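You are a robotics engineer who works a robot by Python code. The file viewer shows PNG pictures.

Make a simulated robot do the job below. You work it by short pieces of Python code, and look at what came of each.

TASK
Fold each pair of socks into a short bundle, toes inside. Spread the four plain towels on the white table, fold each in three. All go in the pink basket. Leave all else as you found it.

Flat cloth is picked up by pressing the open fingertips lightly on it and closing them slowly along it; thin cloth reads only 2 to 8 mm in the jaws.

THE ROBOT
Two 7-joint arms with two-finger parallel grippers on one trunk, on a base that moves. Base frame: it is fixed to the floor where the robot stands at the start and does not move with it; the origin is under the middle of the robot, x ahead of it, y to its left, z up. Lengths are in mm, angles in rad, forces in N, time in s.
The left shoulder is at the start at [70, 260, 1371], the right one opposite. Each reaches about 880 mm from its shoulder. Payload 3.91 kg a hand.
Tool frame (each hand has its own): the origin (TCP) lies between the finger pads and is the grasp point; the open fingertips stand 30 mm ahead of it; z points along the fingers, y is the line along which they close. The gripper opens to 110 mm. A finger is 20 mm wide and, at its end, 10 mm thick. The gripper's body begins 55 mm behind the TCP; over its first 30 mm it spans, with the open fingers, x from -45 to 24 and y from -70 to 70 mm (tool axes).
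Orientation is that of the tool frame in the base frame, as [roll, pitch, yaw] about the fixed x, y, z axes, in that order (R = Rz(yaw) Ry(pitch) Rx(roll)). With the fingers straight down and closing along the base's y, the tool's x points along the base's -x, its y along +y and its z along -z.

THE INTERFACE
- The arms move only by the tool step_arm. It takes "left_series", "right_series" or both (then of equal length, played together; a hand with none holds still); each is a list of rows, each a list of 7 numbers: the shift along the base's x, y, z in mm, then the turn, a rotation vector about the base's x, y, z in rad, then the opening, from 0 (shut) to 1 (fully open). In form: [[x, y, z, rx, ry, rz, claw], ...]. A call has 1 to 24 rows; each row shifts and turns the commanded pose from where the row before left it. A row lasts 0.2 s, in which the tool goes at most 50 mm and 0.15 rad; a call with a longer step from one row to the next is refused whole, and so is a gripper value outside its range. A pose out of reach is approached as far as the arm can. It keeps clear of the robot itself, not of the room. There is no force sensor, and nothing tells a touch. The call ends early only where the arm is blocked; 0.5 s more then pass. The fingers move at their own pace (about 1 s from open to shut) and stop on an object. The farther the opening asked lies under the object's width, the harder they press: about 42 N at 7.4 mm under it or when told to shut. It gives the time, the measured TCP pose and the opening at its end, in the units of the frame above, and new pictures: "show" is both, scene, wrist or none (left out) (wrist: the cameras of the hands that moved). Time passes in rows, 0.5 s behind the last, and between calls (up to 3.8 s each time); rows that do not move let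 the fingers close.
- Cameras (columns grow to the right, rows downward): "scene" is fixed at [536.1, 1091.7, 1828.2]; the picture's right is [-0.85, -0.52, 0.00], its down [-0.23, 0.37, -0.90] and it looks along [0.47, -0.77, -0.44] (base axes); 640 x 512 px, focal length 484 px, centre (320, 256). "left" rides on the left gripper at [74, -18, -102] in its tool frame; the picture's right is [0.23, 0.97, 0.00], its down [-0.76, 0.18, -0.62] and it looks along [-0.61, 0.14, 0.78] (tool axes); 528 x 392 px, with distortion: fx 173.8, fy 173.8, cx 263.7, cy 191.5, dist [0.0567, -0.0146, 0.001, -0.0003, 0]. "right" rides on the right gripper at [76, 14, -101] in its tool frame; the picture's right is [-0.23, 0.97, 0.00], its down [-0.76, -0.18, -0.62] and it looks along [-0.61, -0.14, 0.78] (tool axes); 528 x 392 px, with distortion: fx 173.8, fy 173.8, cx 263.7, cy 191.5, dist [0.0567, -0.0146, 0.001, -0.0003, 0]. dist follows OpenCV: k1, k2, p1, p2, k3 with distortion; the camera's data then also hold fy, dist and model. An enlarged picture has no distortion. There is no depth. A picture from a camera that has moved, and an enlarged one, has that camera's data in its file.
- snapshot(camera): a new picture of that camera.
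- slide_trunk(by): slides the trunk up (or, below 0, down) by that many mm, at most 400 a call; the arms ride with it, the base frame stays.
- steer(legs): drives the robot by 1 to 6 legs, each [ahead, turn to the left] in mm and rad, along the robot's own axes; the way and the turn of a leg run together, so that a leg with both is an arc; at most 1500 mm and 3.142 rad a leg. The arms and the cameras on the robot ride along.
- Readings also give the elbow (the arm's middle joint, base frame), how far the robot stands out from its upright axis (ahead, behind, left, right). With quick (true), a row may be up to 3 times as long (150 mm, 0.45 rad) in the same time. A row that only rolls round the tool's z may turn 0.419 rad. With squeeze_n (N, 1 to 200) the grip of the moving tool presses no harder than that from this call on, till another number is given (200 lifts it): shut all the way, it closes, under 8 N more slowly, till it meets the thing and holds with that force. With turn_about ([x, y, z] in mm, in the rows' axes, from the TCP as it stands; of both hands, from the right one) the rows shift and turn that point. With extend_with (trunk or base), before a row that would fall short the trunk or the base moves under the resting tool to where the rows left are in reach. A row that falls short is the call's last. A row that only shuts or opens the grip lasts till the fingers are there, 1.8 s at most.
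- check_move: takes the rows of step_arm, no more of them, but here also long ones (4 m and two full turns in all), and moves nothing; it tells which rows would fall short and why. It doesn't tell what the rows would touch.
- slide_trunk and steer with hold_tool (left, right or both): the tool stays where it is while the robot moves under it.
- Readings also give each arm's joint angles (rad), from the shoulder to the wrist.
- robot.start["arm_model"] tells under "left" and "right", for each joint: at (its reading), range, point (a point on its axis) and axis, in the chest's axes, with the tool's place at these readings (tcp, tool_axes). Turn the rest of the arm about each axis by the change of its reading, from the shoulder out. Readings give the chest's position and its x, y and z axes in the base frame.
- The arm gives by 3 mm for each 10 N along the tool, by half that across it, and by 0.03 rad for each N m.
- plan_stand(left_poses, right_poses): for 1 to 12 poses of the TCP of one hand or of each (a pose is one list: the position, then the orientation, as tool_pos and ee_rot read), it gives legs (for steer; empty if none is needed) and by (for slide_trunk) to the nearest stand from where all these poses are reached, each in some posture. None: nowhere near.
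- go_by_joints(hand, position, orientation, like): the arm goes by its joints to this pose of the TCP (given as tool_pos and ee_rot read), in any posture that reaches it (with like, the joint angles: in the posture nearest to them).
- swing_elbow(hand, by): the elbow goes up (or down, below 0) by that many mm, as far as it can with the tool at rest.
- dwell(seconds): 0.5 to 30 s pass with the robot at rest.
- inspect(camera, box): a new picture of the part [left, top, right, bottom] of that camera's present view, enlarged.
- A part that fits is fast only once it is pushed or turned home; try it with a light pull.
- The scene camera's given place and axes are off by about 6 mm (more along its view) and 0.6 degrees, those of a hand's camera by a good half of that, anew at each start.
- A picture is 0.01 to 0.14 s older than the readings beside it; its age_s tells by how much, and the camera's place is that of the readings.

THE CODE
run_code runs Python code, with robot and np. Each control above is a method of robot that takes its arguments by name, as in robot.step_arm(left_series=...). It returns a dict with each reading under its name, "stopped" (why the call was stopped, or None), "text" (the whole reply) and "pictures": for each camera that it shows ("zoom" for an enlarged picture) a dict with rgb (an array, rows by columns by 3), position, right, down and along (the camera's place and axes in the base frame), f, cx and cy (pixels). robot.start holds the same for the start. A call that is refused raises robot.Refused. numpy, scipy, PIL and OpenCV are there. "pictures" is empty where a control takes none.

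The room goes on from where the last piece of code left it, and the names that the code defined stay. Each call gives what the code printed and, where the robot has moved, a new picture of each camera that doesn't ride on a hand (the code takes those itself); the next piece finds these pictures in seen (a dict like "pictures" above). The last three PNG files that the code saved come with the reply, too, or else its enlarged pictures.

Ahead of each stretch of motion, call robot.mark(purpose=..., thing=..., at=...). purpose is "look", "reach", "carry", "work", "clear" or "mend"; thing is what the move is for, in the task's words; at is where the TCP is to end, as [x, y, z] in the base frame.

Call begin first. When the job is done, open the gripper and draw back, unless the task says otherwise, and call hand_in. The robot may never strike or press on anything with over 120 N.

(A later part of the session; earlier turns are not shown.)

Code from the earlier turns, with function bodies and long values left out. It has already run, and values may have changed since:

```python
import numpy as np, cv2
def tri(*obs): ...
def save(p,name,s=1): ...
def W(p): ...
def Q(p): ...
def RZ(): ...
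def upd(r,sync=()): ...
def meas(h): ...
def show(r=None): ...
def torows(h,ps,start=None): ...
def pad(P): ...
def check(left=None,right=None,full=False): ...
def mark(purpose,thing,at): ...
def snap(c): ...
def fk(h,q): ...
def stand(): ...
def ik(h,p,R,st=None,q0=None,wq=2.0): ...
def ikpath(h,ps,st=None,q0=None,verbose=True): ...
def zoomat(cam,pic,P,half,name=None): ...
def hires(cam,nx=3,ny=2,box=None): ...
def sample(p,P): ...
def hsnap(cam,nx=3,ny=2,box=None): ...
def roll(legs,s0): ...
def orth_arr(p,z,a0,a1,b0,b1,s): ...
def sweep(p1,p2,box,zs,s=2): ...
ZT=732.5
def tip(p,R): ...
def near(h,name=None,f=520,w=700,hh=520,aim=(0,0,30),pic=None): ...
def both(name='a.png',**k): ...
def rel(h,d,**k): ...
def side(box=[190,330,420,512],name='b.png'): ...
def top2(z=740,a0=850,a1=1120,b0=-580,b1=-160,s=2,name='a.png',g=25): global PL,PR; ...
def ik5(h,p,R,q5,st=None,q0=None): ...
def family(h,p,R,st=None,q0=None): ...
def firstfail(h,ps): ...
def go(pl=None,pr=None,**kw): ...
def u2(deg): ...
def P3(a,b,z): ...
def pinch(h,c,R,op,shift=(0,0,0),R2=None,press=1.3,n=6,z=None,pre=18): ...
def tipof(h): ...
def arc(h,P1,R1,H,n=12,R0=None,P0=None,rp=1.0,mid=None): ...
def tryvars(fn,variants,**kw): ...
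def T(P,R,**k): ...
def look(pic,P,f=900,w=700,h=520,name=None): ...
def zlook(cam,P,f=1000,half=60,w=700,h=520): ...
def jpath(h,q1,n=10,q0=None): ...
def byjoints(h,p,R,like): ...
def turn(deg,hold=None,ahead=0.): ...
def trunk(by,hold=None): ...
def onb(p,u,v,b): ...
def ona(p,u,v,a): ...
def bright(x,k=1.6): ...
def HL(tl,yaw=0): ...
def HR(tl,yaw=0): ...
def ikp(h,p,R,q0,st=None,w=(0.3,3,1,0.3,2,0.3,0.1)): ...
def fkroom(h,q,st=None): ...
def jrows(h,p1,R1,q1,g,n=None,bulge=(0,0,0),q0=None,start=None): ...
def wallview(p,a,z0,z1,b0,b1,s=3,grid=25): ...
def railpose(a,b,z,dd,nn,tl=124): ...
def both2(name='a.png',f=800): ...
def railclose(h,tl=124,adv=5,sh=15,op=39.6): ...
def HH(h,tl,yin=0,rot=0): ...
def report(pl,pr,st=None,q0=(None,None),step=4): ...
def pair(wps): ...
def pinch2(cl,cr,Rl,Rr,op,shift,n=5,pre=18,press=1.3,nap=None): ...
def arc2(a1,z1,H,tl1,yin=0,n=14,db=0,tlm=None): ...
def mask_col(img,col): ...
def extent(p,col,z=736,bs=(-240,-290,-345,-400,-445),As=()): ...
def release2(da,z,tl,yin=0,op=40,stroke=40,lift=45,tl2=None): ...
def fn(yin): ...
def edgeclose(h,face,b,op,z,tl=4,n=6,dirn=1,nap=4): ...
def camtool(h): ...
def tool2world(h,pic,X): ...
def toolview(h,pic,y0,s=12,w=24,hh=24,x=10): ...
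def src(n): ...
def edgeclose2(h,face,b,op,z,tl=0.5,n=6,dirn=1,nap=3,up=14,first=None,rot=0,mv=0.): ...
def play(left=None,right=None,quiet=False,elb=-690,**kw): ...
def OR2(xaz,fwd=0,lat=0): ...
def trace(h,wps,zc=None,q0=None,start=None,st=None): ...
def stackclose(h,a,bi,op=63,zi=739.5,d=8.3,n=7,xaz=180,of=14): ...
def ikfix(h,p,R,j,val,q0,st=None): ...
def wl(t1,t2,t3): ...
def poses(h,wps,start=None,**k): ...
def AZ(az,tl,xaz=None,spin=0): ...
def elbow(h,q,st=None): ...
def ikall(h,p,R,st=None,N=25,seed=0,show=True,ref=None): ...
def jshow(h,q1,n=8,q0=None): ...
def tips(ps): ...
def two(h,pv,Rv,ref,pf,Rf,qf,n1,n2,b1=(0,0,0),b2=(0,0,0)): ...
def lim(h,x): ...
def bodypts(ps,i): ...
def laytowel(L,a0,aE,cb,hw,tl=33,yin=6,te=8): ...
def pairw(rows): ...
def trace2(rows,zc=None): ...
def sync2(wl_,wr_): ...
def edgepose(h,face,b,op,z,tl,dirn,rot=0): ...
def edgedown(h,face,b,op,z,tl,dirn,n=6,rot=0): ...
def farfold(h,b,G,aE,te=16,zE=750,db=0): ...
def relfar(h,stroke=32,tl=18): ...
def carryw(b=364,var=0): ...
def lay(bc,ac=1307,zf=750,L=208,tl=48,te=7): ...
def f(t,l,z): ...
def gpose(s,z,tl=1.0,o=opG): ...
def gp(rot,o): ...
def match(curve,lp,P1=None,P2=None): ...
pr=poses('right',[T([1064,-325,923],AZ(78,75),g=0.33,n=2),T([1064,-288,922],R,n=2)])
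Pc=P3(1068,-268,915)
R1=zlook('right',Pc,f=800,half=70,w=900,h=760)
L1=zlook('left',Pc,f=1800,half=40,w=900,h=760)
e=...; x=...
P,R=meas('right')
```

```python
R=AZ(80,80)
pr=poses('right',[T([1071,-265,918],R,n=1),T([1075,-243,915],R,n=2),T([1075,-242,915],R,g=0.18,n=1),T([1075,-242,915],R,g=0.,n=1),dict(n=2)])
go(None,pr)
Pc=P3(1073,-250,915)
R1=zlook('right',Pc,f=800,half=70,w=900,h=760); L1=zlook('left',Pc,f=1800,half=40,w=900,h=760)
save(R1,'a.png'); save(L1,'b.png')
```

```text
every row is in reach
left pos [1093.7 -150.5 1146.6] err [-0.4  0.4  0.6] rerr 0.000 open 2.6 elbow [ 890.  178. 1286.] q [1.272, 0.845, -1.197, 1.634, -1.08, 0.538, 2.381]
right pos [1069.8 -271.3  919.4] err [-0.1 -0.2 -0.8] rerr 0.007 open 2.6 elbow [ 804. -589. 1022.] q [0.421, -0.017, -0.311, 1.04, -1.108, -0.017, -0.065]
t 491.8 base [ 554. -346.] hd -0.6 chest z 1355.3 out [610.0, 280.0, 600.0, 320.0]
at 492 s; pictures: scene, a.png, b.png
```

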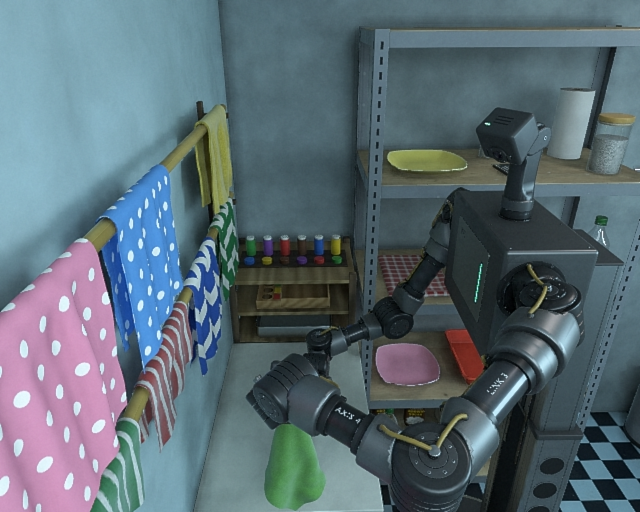

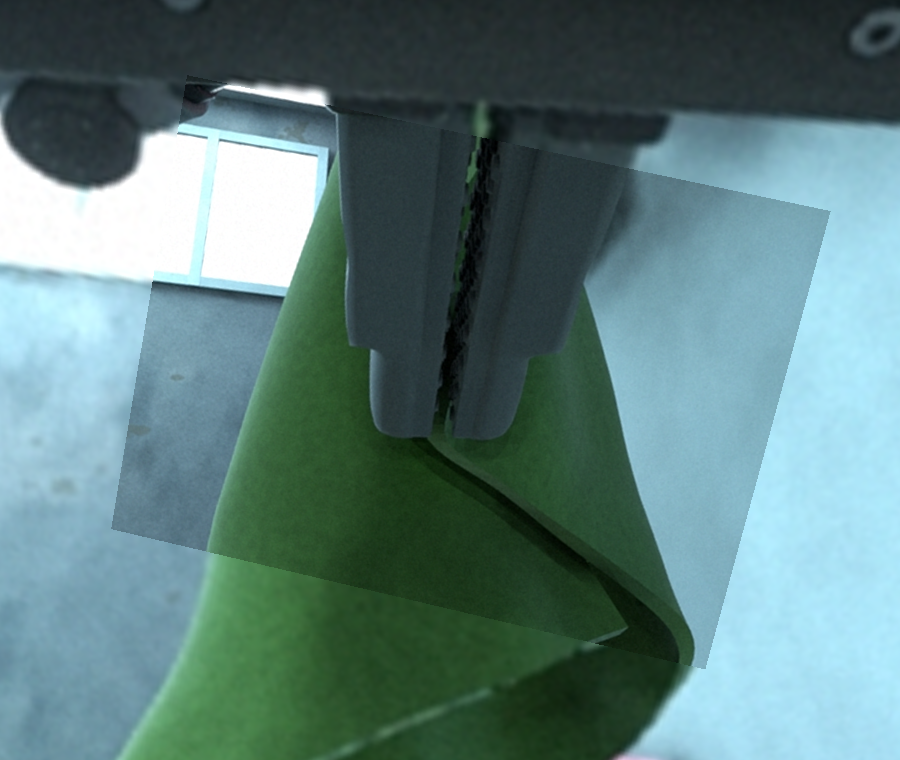

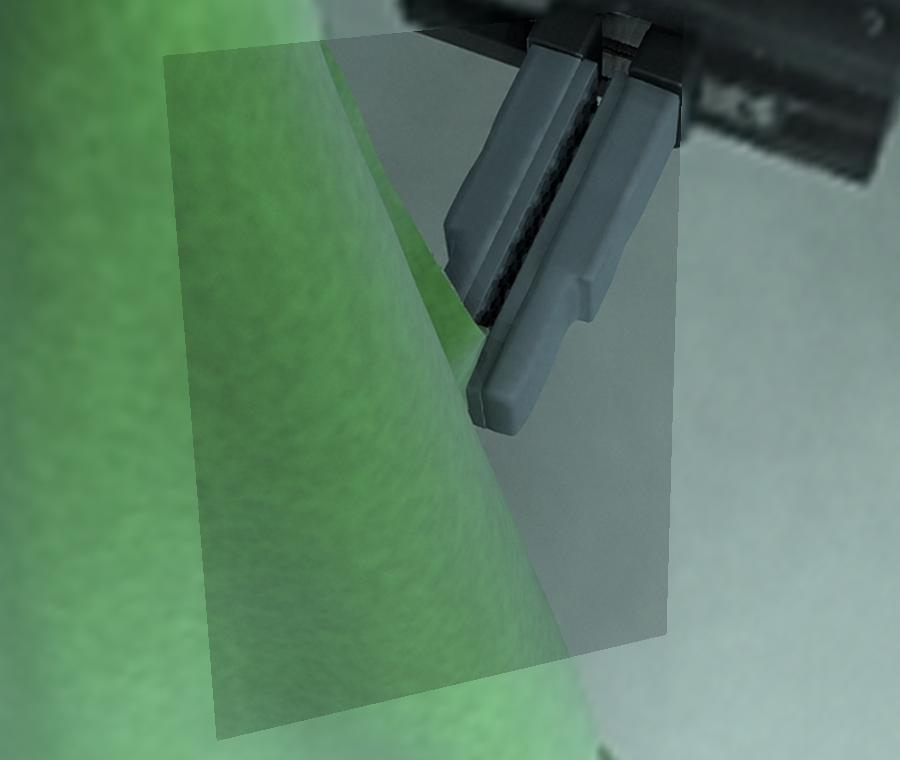

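```python
cb,hw=-343,107
tl,yin,aF,zF=35,6,1195,1055
RLf,RRf=HH('left',tl,yin),HH('right',tl,yin); pLf=tip(P3(aF,cb+hw,zF),RLf); pRf=tip(P3(aF,cb-hw,zF),RRf)
qFL=min(ikall('left',pLf,RLf,N=6,ref=[.55,0,-.45,1.8,-.3,-1.7,-.9],show=False),key=lambda q:abs(q[4]+.3)+abs(q[2]+.4))
qFR=min(ikall('right',pRf,RRf,N=6,ref=[.55,0,-.45,1.8,-.3,-1.7,-.9],show=False),key=lambda q:abs(q[4]+.3)+abs(q[2]+.4))
print(qFL.round(2),qFR.round(2))
jshow('left',qFL,8)
```

```text
[ 0.54 -0.11 -0.2   1.79 -0.42 -1.74 -0.96] [ 0.55 -0.11 -0.25  1.77 -0.36 -1.73 -0.98]
   [1092. -177. 1129.] [-0.07 -0.81 -0.58] wrist [1108.    2. 1256.] elb [ 893.  177. 1286.]
   [1139. -237. 1128.] [ 0.12 -0.82 -0.56] wrist [1113.  -58. 1252.] elb [ 913.  143. 1254.]
   [1181. -288. 1142.] [ 0.32 -0.81 -0.5 ] wrist [1111. -110. 1251.] elb [ 925.  107. 1220.]
   [1218. -320. 1163.] [ 0.52 -0.75 -0.41] wrist [1105. -154. 1252.] elb [ 929.   69. 1186.]
   [1247. -329. 1180.] [ 0.69 -0.64 -0.34] wrist [1097. -187. 1255.] elb [ 925.   30. 1151.]
   [1266. -316. 1180.] [ 0.81 -0.48 -0.35] wrist [1089. -210. 1257.] elb [ 914.  -11. 1119.]
   [1268. -288. 1158.] [ 0.84 -0.3  -0.45] wrist [1082. -223. 1256.] elb [ 896.  -52. 1090.]
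   [1245. -258. 1113.] [ 0.77 -0.14 -0.62] wrist [1076. -226. 1249.] elb [ 872.  -94. 1066.]
   [1195. -236. 1055.] [ 0.57 -0.06 -0.82] wrist [1070. -223. 1235.] elb [ 844. -135. 1048.]
at 492 s; pictures: none, as the robot has not moved
```

```python
RLf=OR2(90,20,-18)
wl_=[T([1125,-205,1105],OR2(150,6,-40),n=8),T([1165,-228,1075],OR2(118,14,-27),n=7),T([aF,cb+hw,zF],RLf,n=7)]
trace('left',wl_); pl=poses('left',wl_)
pr=two('right',(1140,-345,975),AZ(38,68,spin=-25),np.array([.45,0,-.4,1.5,-.6,-.7,-.5]),pRf,RRf,qFR,10,len(pl)-10,b1=(0,0,12))
TL,TR=tips(pl),tips(pr)
for i in range(0,len(pl),2):
    A_,B_=bodypts(pl,i),bodypts(pr,i); print(TL[i].round(),TR[i].round(),np.linalg.norm(TL[i]-TR[i]).round(),np.linalg.norm(A_[:,None]-B_[None],axis=2).min().round())
print(lim('left',pl),lim('right',pr)); report(pl,pr); r=check(pl,pr)
```

```text
[1125. -205. 1105.] [ 1.38  0.73 -1.31  1.68 -1.1   0.21  2.15] err 0.0 [ 926.  144. 1306.] 
   [1165. -228. 1075.] [ 1.49  0.58 -1.51  1.63 -1.08 -0.03  1.53] err 0.0 [ 962.   92. 1330.] 
   [1195. -236. 1055.] [ 1.56  0.46 -1.67  1.56 -1.04 -0.18  1.02] err 0.0 [ 981.   51. 1348.] 
[1096. -179. 1126.] [1087. -248.  915.] 221.0 205.0
[1104. -187. 1119.] [1110. -263.  922.] 212.0 190.0
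[1112. -194. 1114.] [1128. -283.  935.] 200.0 179.0
[1121. -201. 1108.] [1139. -306.  950.] 190.0 172.0
[1130. -208. 1100.] [1142. -332.  967.] 183.0 172.0
[1142. -215. 1092.] [1152. -354.  979.] 179.0 168.0
[1153. -221. 1083.] [1173. -371.  988.] 179.0 161.0
[1165. -228. 1075.] [1188. -390. 1000.] 180.0 158.0
[1173. -230. 1069.] [1197. -408. 1013.] 188.0 147.0
[1182. -232. 1063.] [1200. -426. 1029.] 198.0 148.0
[1191. -235. 1058.] [1198. -442. 1046.] 208.0 155.0
(np.float64(8.0), np.float64(0.111)) (np.float64(15.0), np.float64(0.096))
left maxerr 0.0 elbow b 51.0 174.0 q2min 0.46 |q5|max 1.11 q6min -0.18 end [ 1.56  0.46 -1.67  1.56 -1.04 -0.18  1.02] [ 981.   51. 1348.]
right maxerr 0.0 elbow b -609.0 -539.0 q2min -0.17 |q5|max 1.05 q6min -1.75 end [ 0.56 -0.17 -0.12  1.75 -0.68 -1.75 -0.8 ] [ 845. -539. 1055.]
every row is in reach
at 492 s; pictures: scene
```

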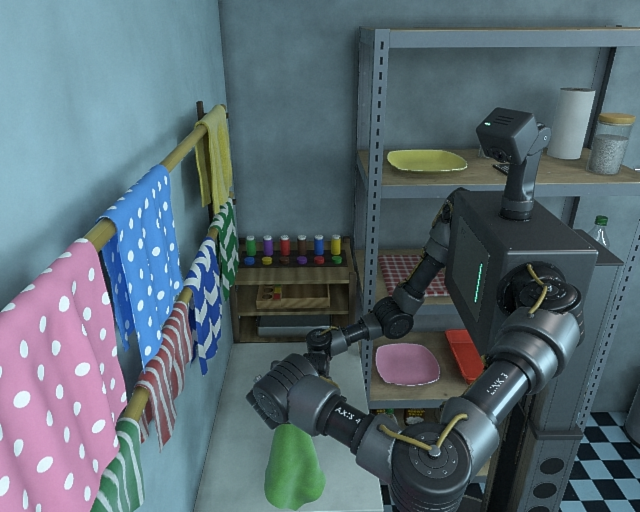

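```python
mark('work','green towel',pRf)
go(pl,pr)
S1=robot.inspect(camera='scene',box=[190,330,380,512])['pictures']['zoom']; save(S1,'c.png',1.5)
o=[look(hsnap(h),P3(1200,-343,930),f=450,w=700,h=700)['rgb'] for h in('left','right')]; save(np.hstack(o),'a.png')
```

```text
every row is in reach
left pos [1185.1 -226.8 1082.4] err [-0.1  0.5  0.4] rerr 0.005 open 2.6 elbow [ 980.   51. 1347.] q [1.555, 0.449, -1.658, 1.555, -1.056, -0.176, 1.019]
right pos [1178.4 -451.9 1078.9] err [ 0.5 -0.2 -0.7] rerr 0.006 open 2.6 elbow [ 844. -534. 1056.] q [0.555, -0.185, -0.084, 1.747, -0.724, -1.752, -0.785]
t 497.0 base [ 554. -346.] hd -0.6 chest z 1355.0 out [670.0, 280.0, 470.0, 330.0]
at 499 s; pictures: scene, c.png, a.png
```

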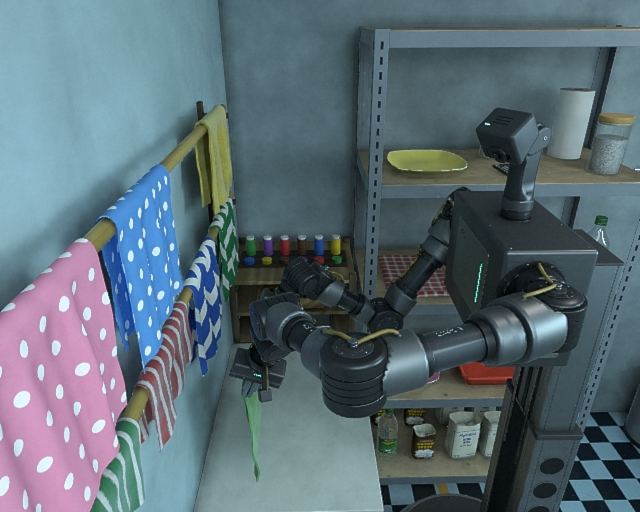

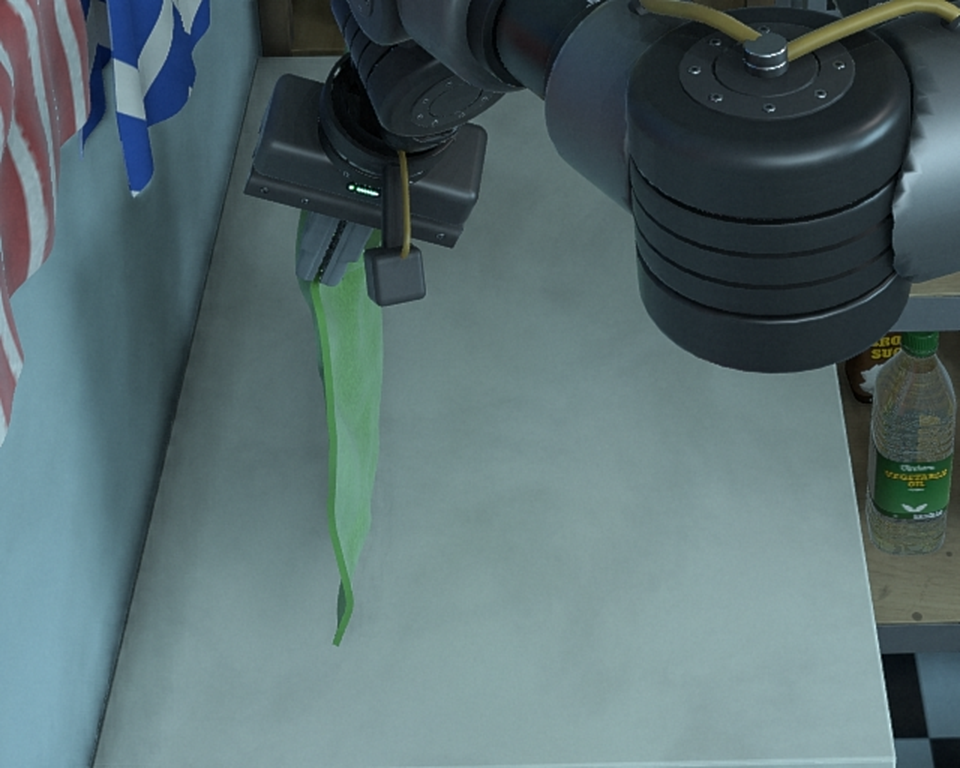

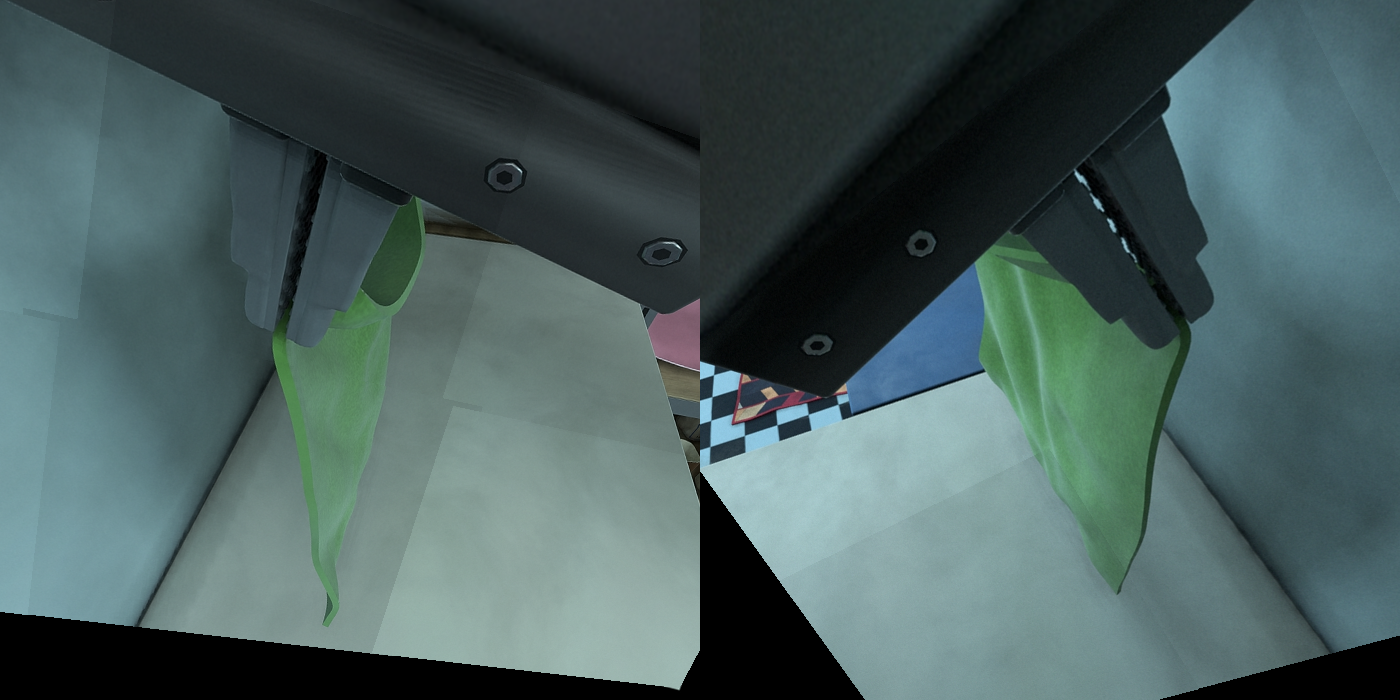

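```python
S1=robot.inspect(camera='scene',box=[215,380,305,500])['pictures']['zoom']
L1=zlook('left',P3(1195,-235,790),f=900,half=50,w=640,h=512); R1=zlook('right',P3(1195,-455,790),f=900,half=50,w=640,h=512)
save(np.hstack([S1['rgb'],L1['rgb'],R1['rgb']]),'a.png')
def laytowel2(L,a0,aE,cb,hw,tl=(20,35),lat=(-18,4),te=6,zE=745):
    D=a0-aE; wl_,wr_=[],[]
    for fa,z,ft,n in((0.05,ZT+L+6,1,2),(0.30,ZT+0.91*L,0.9,2),(0.58,ZT+0.69*L,0.6,3),(0.81,ZT+0.41*L,0.3,3),(0.94,ZT+0.17*L,0.1,2),(1,zE,0,2)):
        a=a0-fa*D
        wl_.append(T([a,cb+hw,z],OR2(90,te+(tl[0]-te)*ft,lat[0]*(0.35+0.65*ft)),n=n)); wr_.append(T([a,cb-hw,z],OR2(270,te+(tl[1]-te)*ft,lat[1]),n=n))
    return sync2(wl_,wr_)
pl,pr=laytowel2(290,1195,905,-343,112); report(pl,pr); r=check(pl,pr)
```

```text
left maxerr 0.0 elbow b 23.0 77.0 q2min 0.37 |q5|max 1.07 q6min -0.72 end [ 0.96  0.37 -1.97  1.74 -0.85 -0.72  1.19] [ 919.   23. 1138.]
right maxerr 0.0 elbow b -611.0 -525.0 q2min -0.21 |q5|max 0.76 q6min -1.81 end [-0.08  0.04 -0.33  1.73 -0.7  -1.5  -0.55] [ 620. -611.  975.]
every row is in reach
at 499 s; pictures: scene, a.png
```

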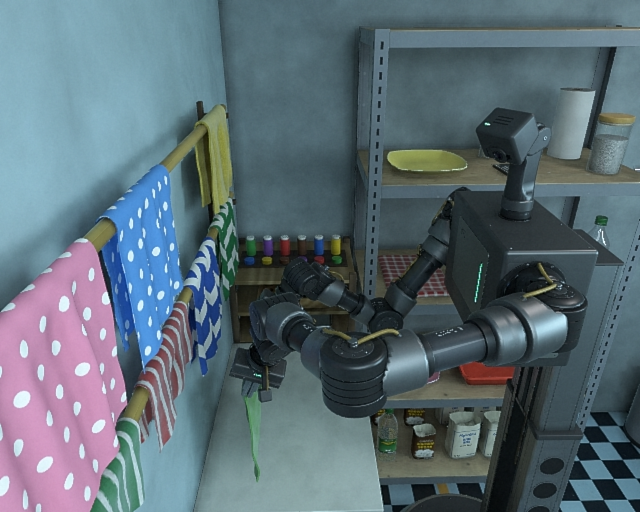

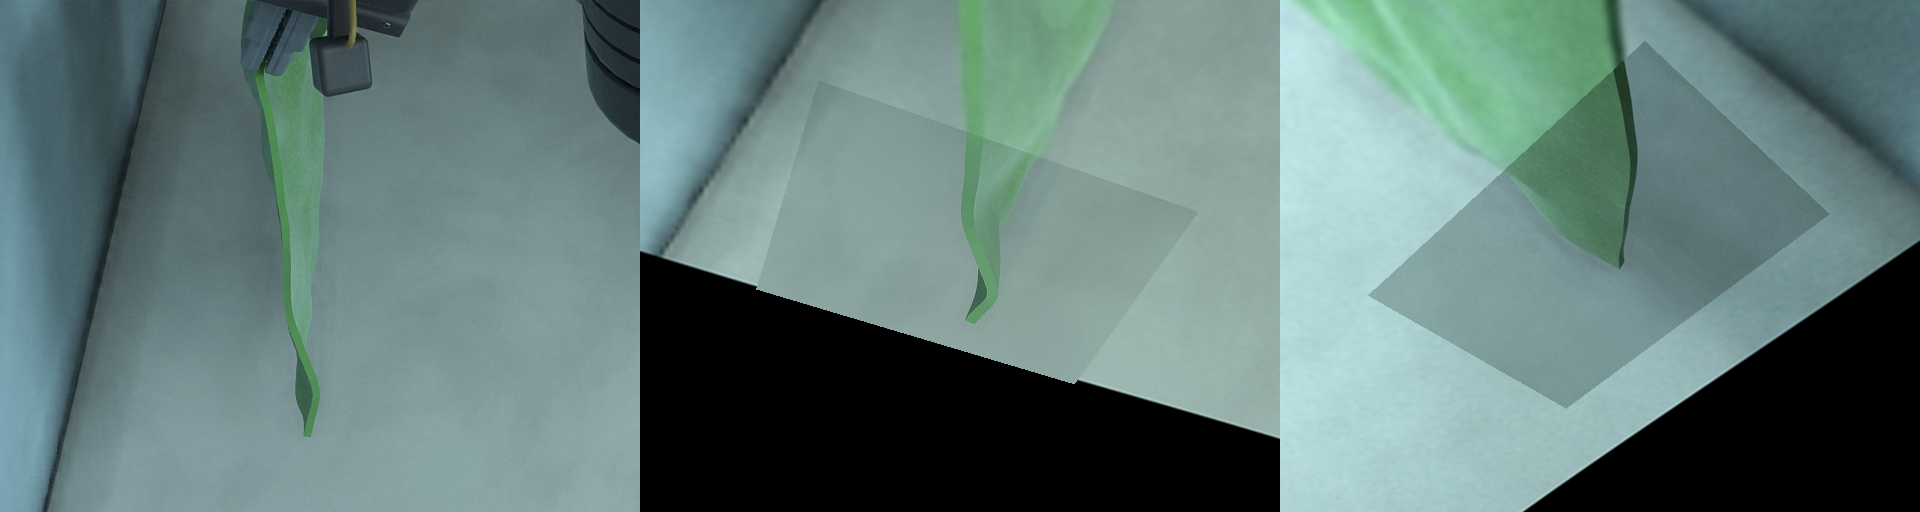

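```python
x,e=tri((S1,307,435),(L1,330,322)); print(Q(x).round(),e,[onb(S1,307,435,b).round() for b in(-215,-225,-235)])
```

```text
[1179. -209.  801.] [1.2, 1.2] [array([1181., -215.,  794.]), array([1182., -225.,  781.]), array([1184., -235.,  769.])]
at 499 s; pictures: none, as the robot has not moved
```

```python
pl,pr=laytowel2(270,1195,915,-343,112); go(pl,pr)
S1=side(box=[220,370,400,512],name='c.png'); top2(z=736,a0=880,a1=1230,b0=-500,b1=-185,s=1.9); both2('b.png',f=500)
```

```text
every row is in reach
left pos [ 911.4 -227.1  775.8] err [-0.5  0.7  1.1] rerr 0.004 open 2.6 elbow [ 920.   21. 1142.] q [0.976, 0.363, -1.962, 1.71, -0.85, -0.689, 1.173]
right pos [ 912.  -457.3  774.3] err [ 0.1 -0.2 -0.5] rerr 0.007 open 2.6 elbow [ 626. -610.  976.] q [-0.068, 0.04, -0.332, 1.712, -0.637, -1.491, -0.606]
t 502.1 base [ 554. -346.] hd -0.6 chest z 1355.3 out [440.0, 280.0, 440.0, 320.0]
at 502 s; pictures: scene, c.png, a.png, b.png
```

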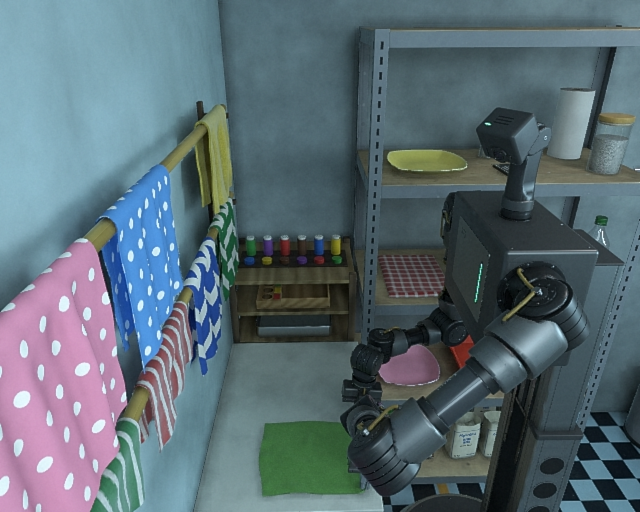

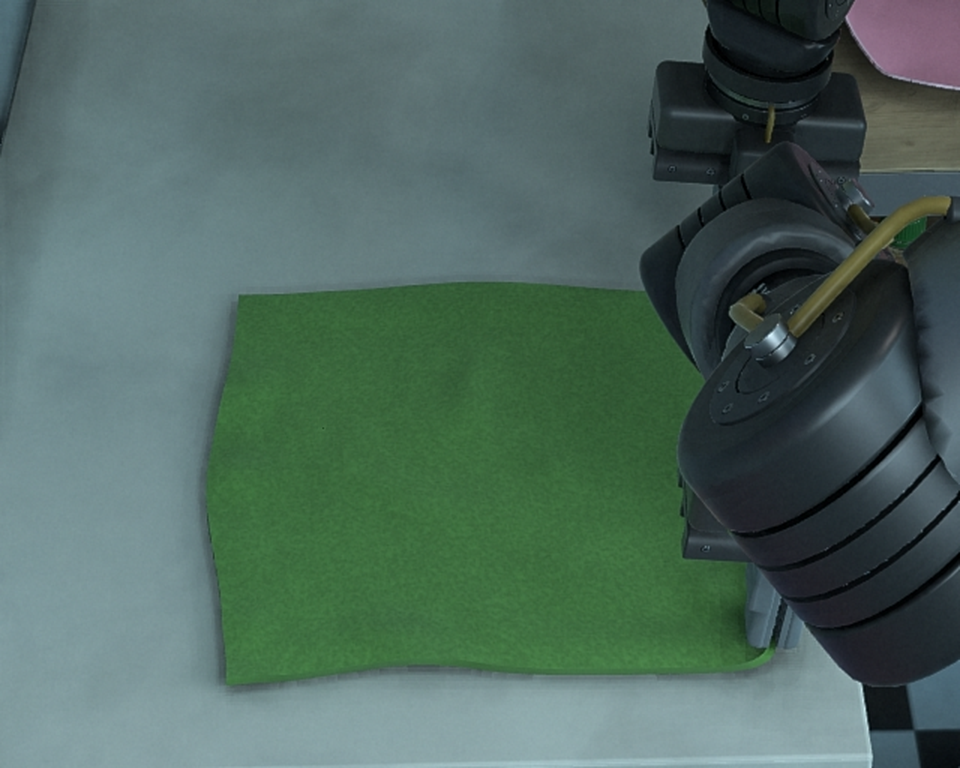

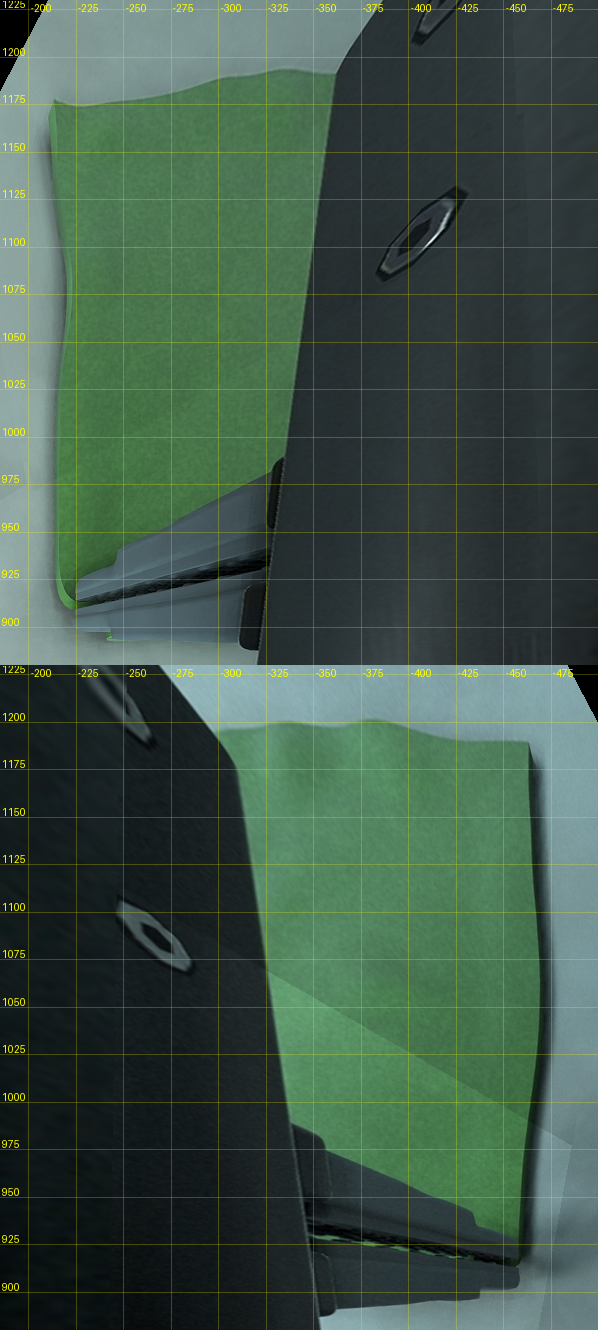

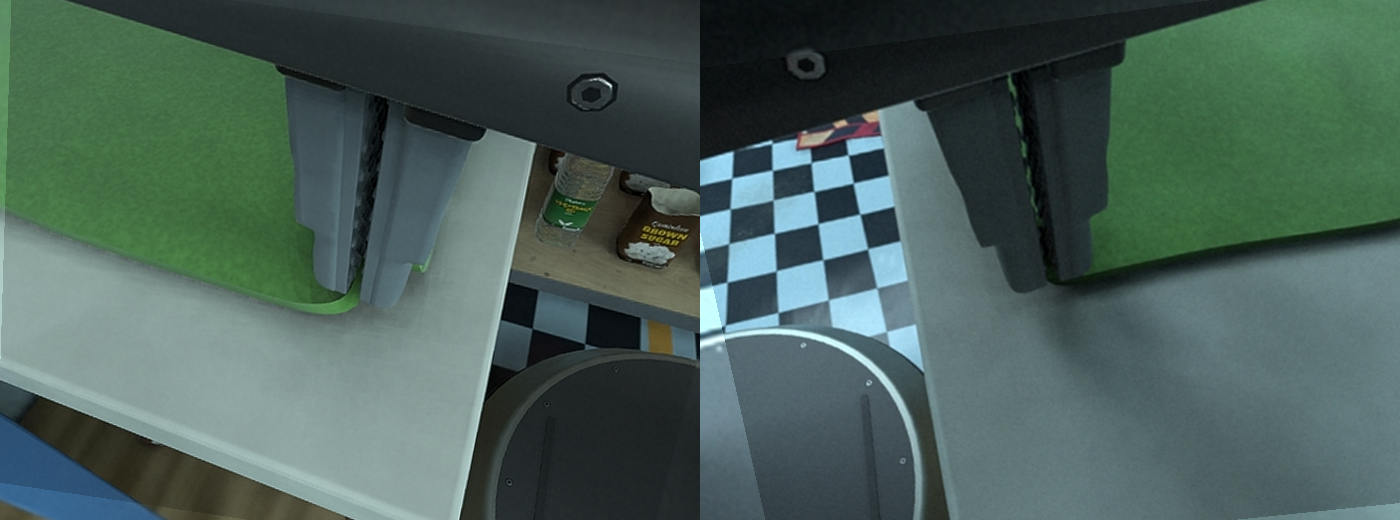

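```python
mark('clear','green towel',[910,-343,810])
wl_=[T([911,-231,745],OR2(90,6,-6),g=0.16,n=1),T([903,-231,747],OR2(90,5,-5),g=0.36,n=2),T([906,-233,780],HH('left',2),g=46/110,n=2)]
wr_=[T([911,-455,745],OR2(270,6,4),g=0.16,n=1),T([903,-455,747],OR2(270,5,3),g=0.36,n=2),T([912,-447,780],HH('right',2),g=46/110,n=2)]
go(*sync2(wl_,wr_))
S1=side(box=[220,370,400,512],name='c.png'); top2(z=735.5,a0=860,a1=1010,b0=-500,b1=-185,s=3); both2('b.png',f=500)
```

```text
every row is in reach
left pos [ 904.8 -232.   810.8] err [-0.2  1.   0.8] rerr 0.001 open 45.8 elbow [ 941.  -12. 1158.] q [1.038, 0.274, -1.916, 1.754, -1.166, -0.625, 1.452]
right pos [ 911.  -447.6  809.8] err [ 0.  -0.6 -0.2] rerr 0.009 open 45.4 elbow [ 629. -566.  978.] q [-0.061, -0.082, -0.257, 1.773, -0.66, -1.73, -0.679]
t 503.8 base [ 554. -346.] hd -0.6 chest z 1355.3 out [460.0, 280.0, 400.0, 320.0]
at 504 s; pictures: scene, c.png, a.png, b.png
```

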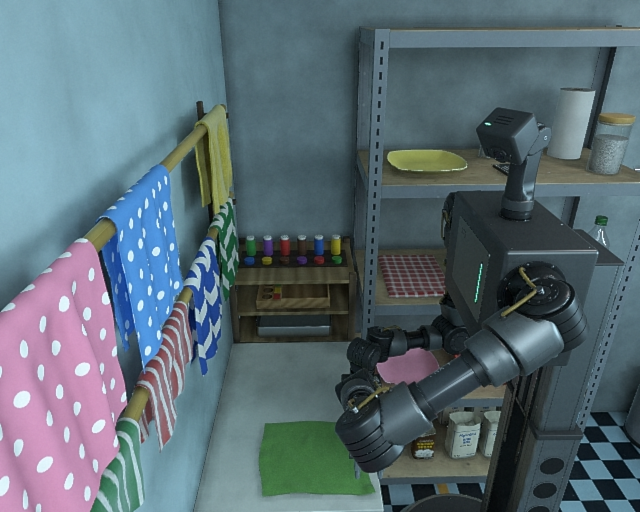

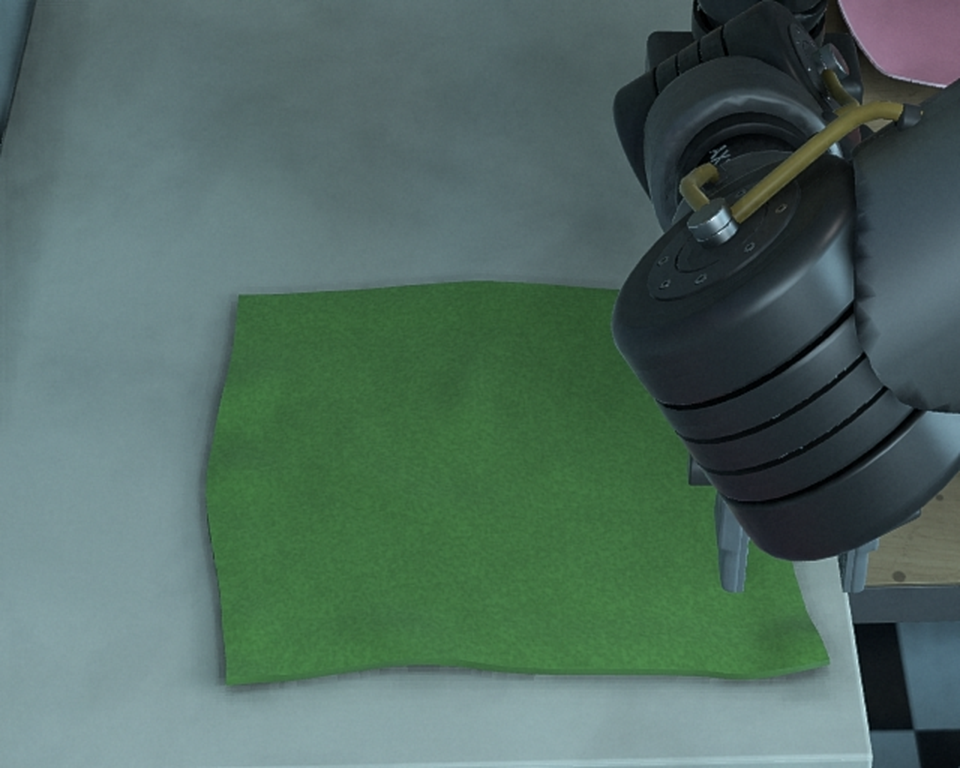

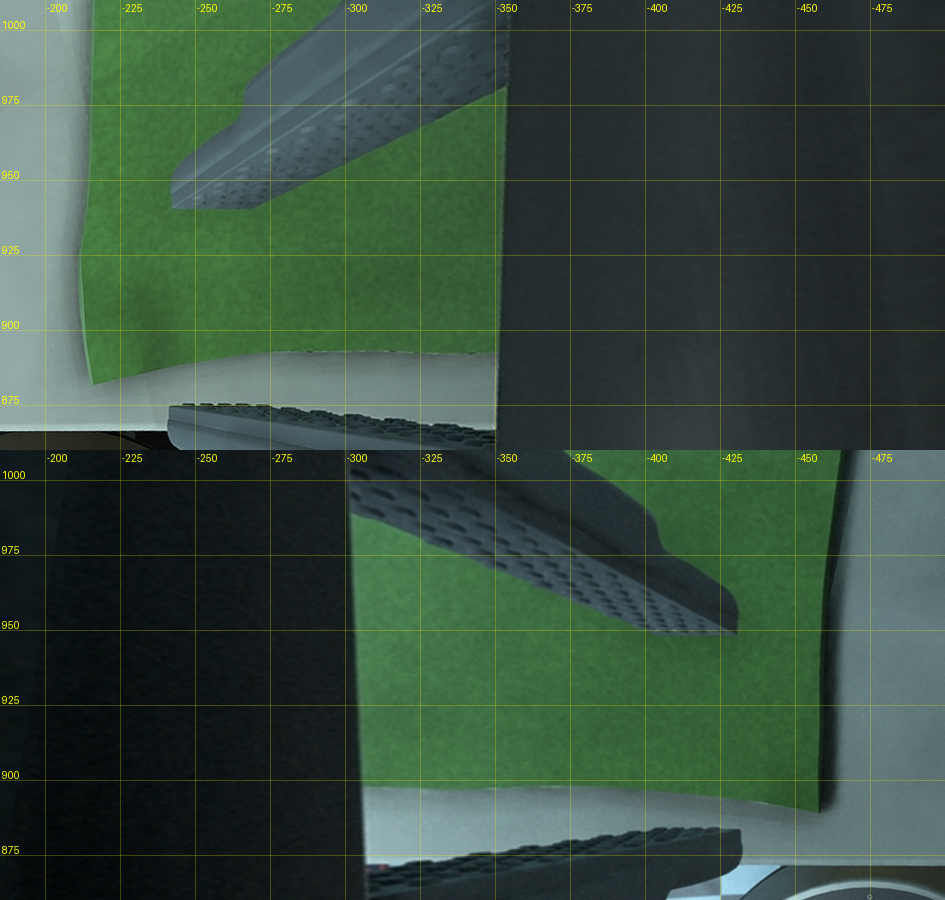

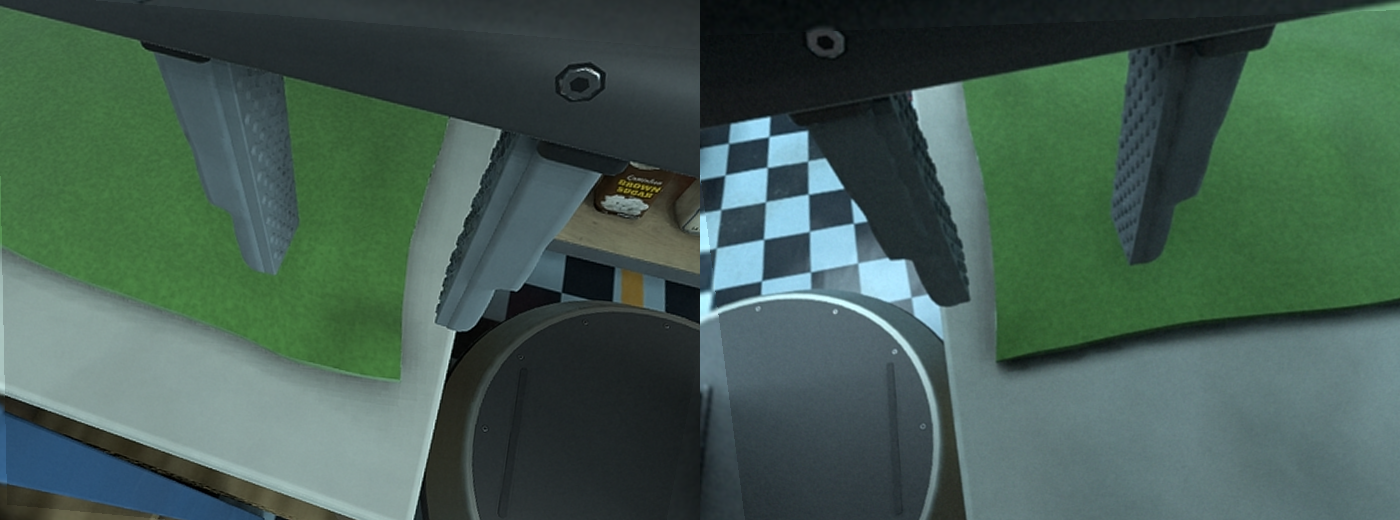

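```python
mark('reach','green towel',[921,-337,764])
pl=edgeclose2('left',922,-233,45,733.7,tl=1.0,dirn=-1,up=8,nap=2); pr=edgeclose2('right',924,-440,45,733.7,tl=1.0,dirn=-1,up=8,nap=2)
go(pl,pr); both2('b.png',f=700)
S1=robot.inspect(camera='scene',box=[220,370,400,512])['pictures']['zoom']
extent(S1,'green',735,bs=(-240,-290,-345,-400,-455),As=(1000,1050,1100,1150))
```

```text
every row is in reach
left pos [ 918.8 -232.5  765.1] err [-0.7  0.5  1.4] rerr 0.003 open 3.8 elbow [ 931.  -20. 1139.] q [0.984, 0.251, -1.943, 1.559, -1.026, -0.576, 1.262]
right pos [ 920.9 -439.7  763.9] err [-0.6  0.3  0.2] rerr 0.007 open 3.8 elbow [ 658. -589.  977.] q [0.019, -0.014, -0.368, 1.574, -0.632, -1.581, -0.581]
t 506.3 base [ 554. -346.] hd -0.6 chest z 1354.7 out [460.0, 280.0, 400.0, 320.0]
 b -240 a 910 1173; b -290 a 961 1180; b -345 a 959 1188; b -400 a 955 1183; b -455 a 958 1180; a 1000 b -222 -473; a 1050 b -226 -477; a 1100 b -226 -474; a 1150 b -221 -471;
at 506 s; pictures: scene, b.png
```

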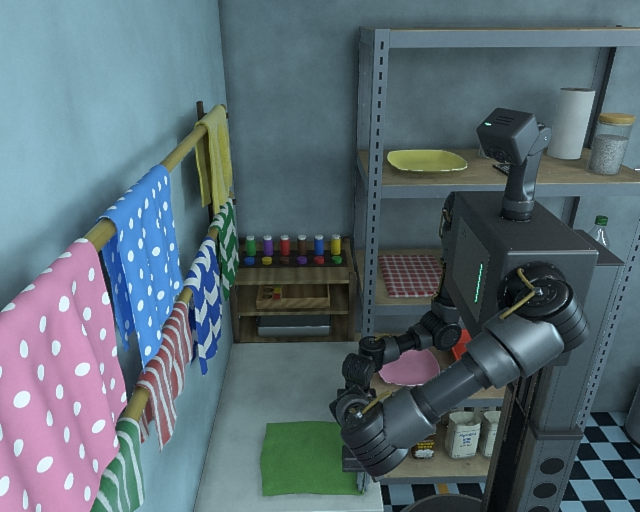

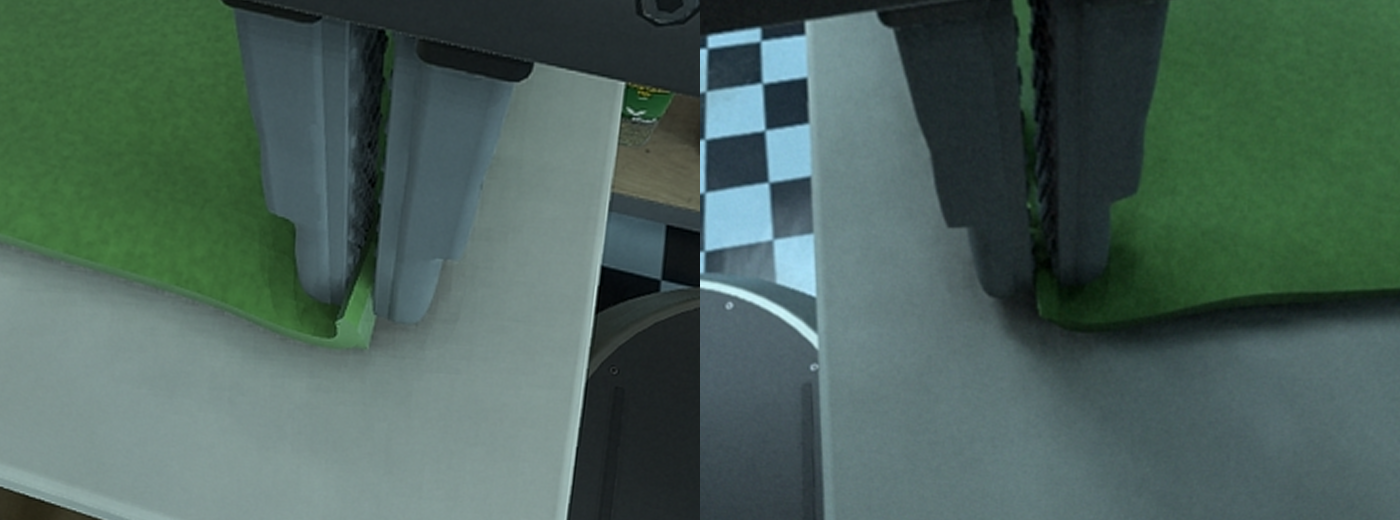

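```python
mark('work','green towel',[1047,-341,775])
hw=103.5
def f(t0,te):
    return pair([(922,-336.5,hw,758,t0*0.6,0,2),(940,-337,hw,787,t0,0,1),(970,-338,hw,800,t0*0.7,0,1),(1003,-339.5,hw,794,t0*0.2,0,1),(1029,-341,hw,771,te*0.6,0,2),(1043,-341.5,hw,745,te,0,2)])
tryvars(f,[(5,-8),(8,-5),(10,0)])
top2(z=738,a0=940,a1=1220,b0=-500,b1=-185,s=2.2); both2('b.png',f=500)
```

```text
variant (5, -8)
left pos [1048.1 -237.6  776.3] err [0.9 0.4 1.6] rerr 0.006 open 3.8 elbow [ 956.  -92. 1170.] q [1.087, 0.063, -1.902, 0.899, -1.086, -0.065, 0.881]
right pos [1047.8 -445.6  774. ] err [ 0.6 -0.6 -0.7] rerr 0.007 open 3.5 elbow [ 797. -551. 1023.] q [0.4, -0.131, -0.178, 1.049, -0.565, -1.6, -0.792]
t 508.6 base [ 554. -346.] hd -0.6 chest z 1355.9 out [600.0, 280.0, 340.0, 320.0]
at 509 s; pictures: scene, a.png, b.png
```

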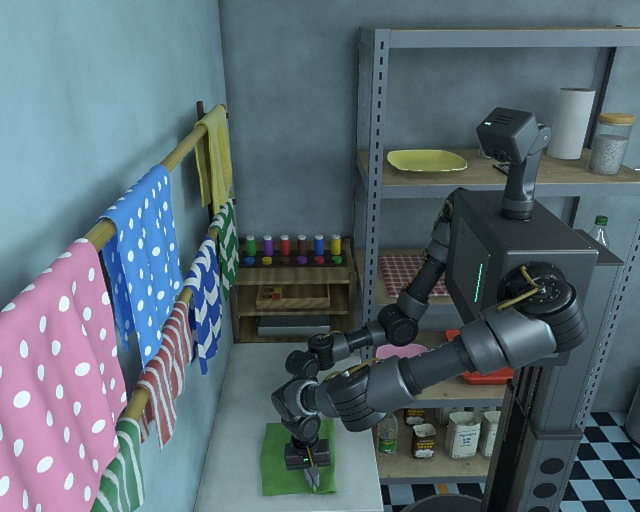

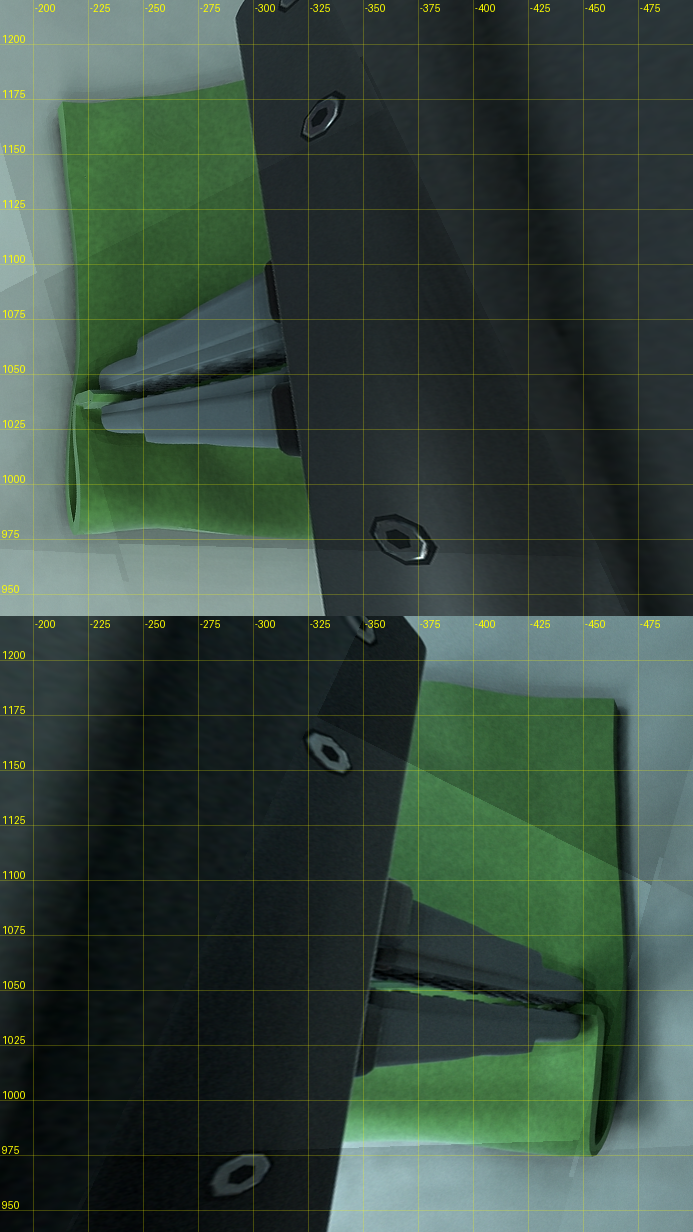

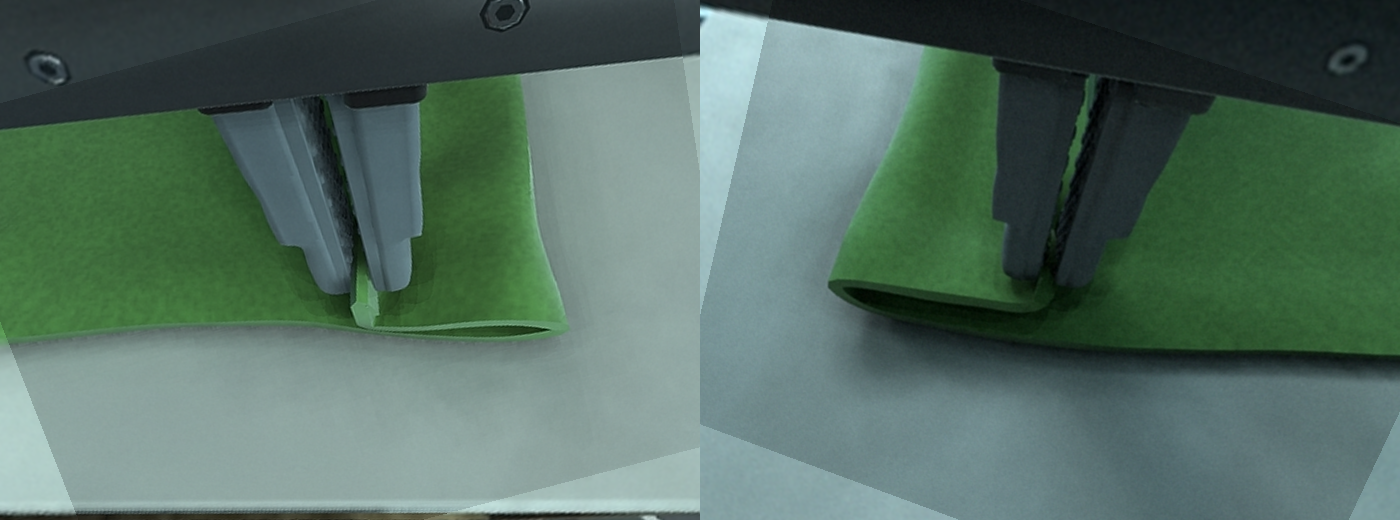

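```python
mark('reach','green towel',[1168,-340,764])
cb=-341.5
pl,pr=pair([(1048,cb,hw,745,-8,0,1,dict(g=0.15)),(1059,cb,hw,745,-8,0,2,dict(g=0.3)),(1076,cb,hw,753,-5,0,2,dict(g=0.41)),(1100,-340,105,800,0,0,2),(1125,-339,106,850,3,0,2)])
go(pl,pr)
trunk(-85)
top2(z=737,a0=940,a1=1220,b0=-500,b1=-185,s=2.2); side(box=[220,370,400,512],name='c.png')
```

```text
every row is in reach
left pos [1124.  -232.6  880.9] err [0.6 0.4 0.9] rerr 0.005 open 44.8 elbow [ 987.  -58. 1242.] q [1.292, 0.152, -1.847, 1.122, -1.14, -0.157, 0.983]
right pos [1124.2 -445.8  879.3] err [ 0.8 -0.8 -0.7] rerr 0.003 open 45.4 elbow [ 829. -541. 1043.] q [0.504, -0.162, -0.122, 1.23, -0.599, -1.728, -0.803]
t 511.4 base [ 554. -346.] hd -0.6 chest z 1354.5 out [620.0, 280.0, 370.0, 330.0]
left pos [1123.2 -232.5  796.8] err [0. 0. 0.] rerr 0.000 open 44.8 elbow [ 987.  -58. 1158.] q [1.293, 0.152, -1.85, 1.126, -1.138, -0.155, 0.986]
right pos [1123.6 -445.4  795.3] err [0. 0. 0.] rerr 0.000 open 45.4 elbow [ 829. -541.  958.] q [0.503, -0.162, -0.127, 1.234, -0.579, -1.73, -0.817]
t 513.0 base [ 554. -346.] hd -0.6 chest z 1269.9 out [620.0, 280.0, 370.0, 320.0]
at 513 s; pictures: scene, a.png, c.png
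```

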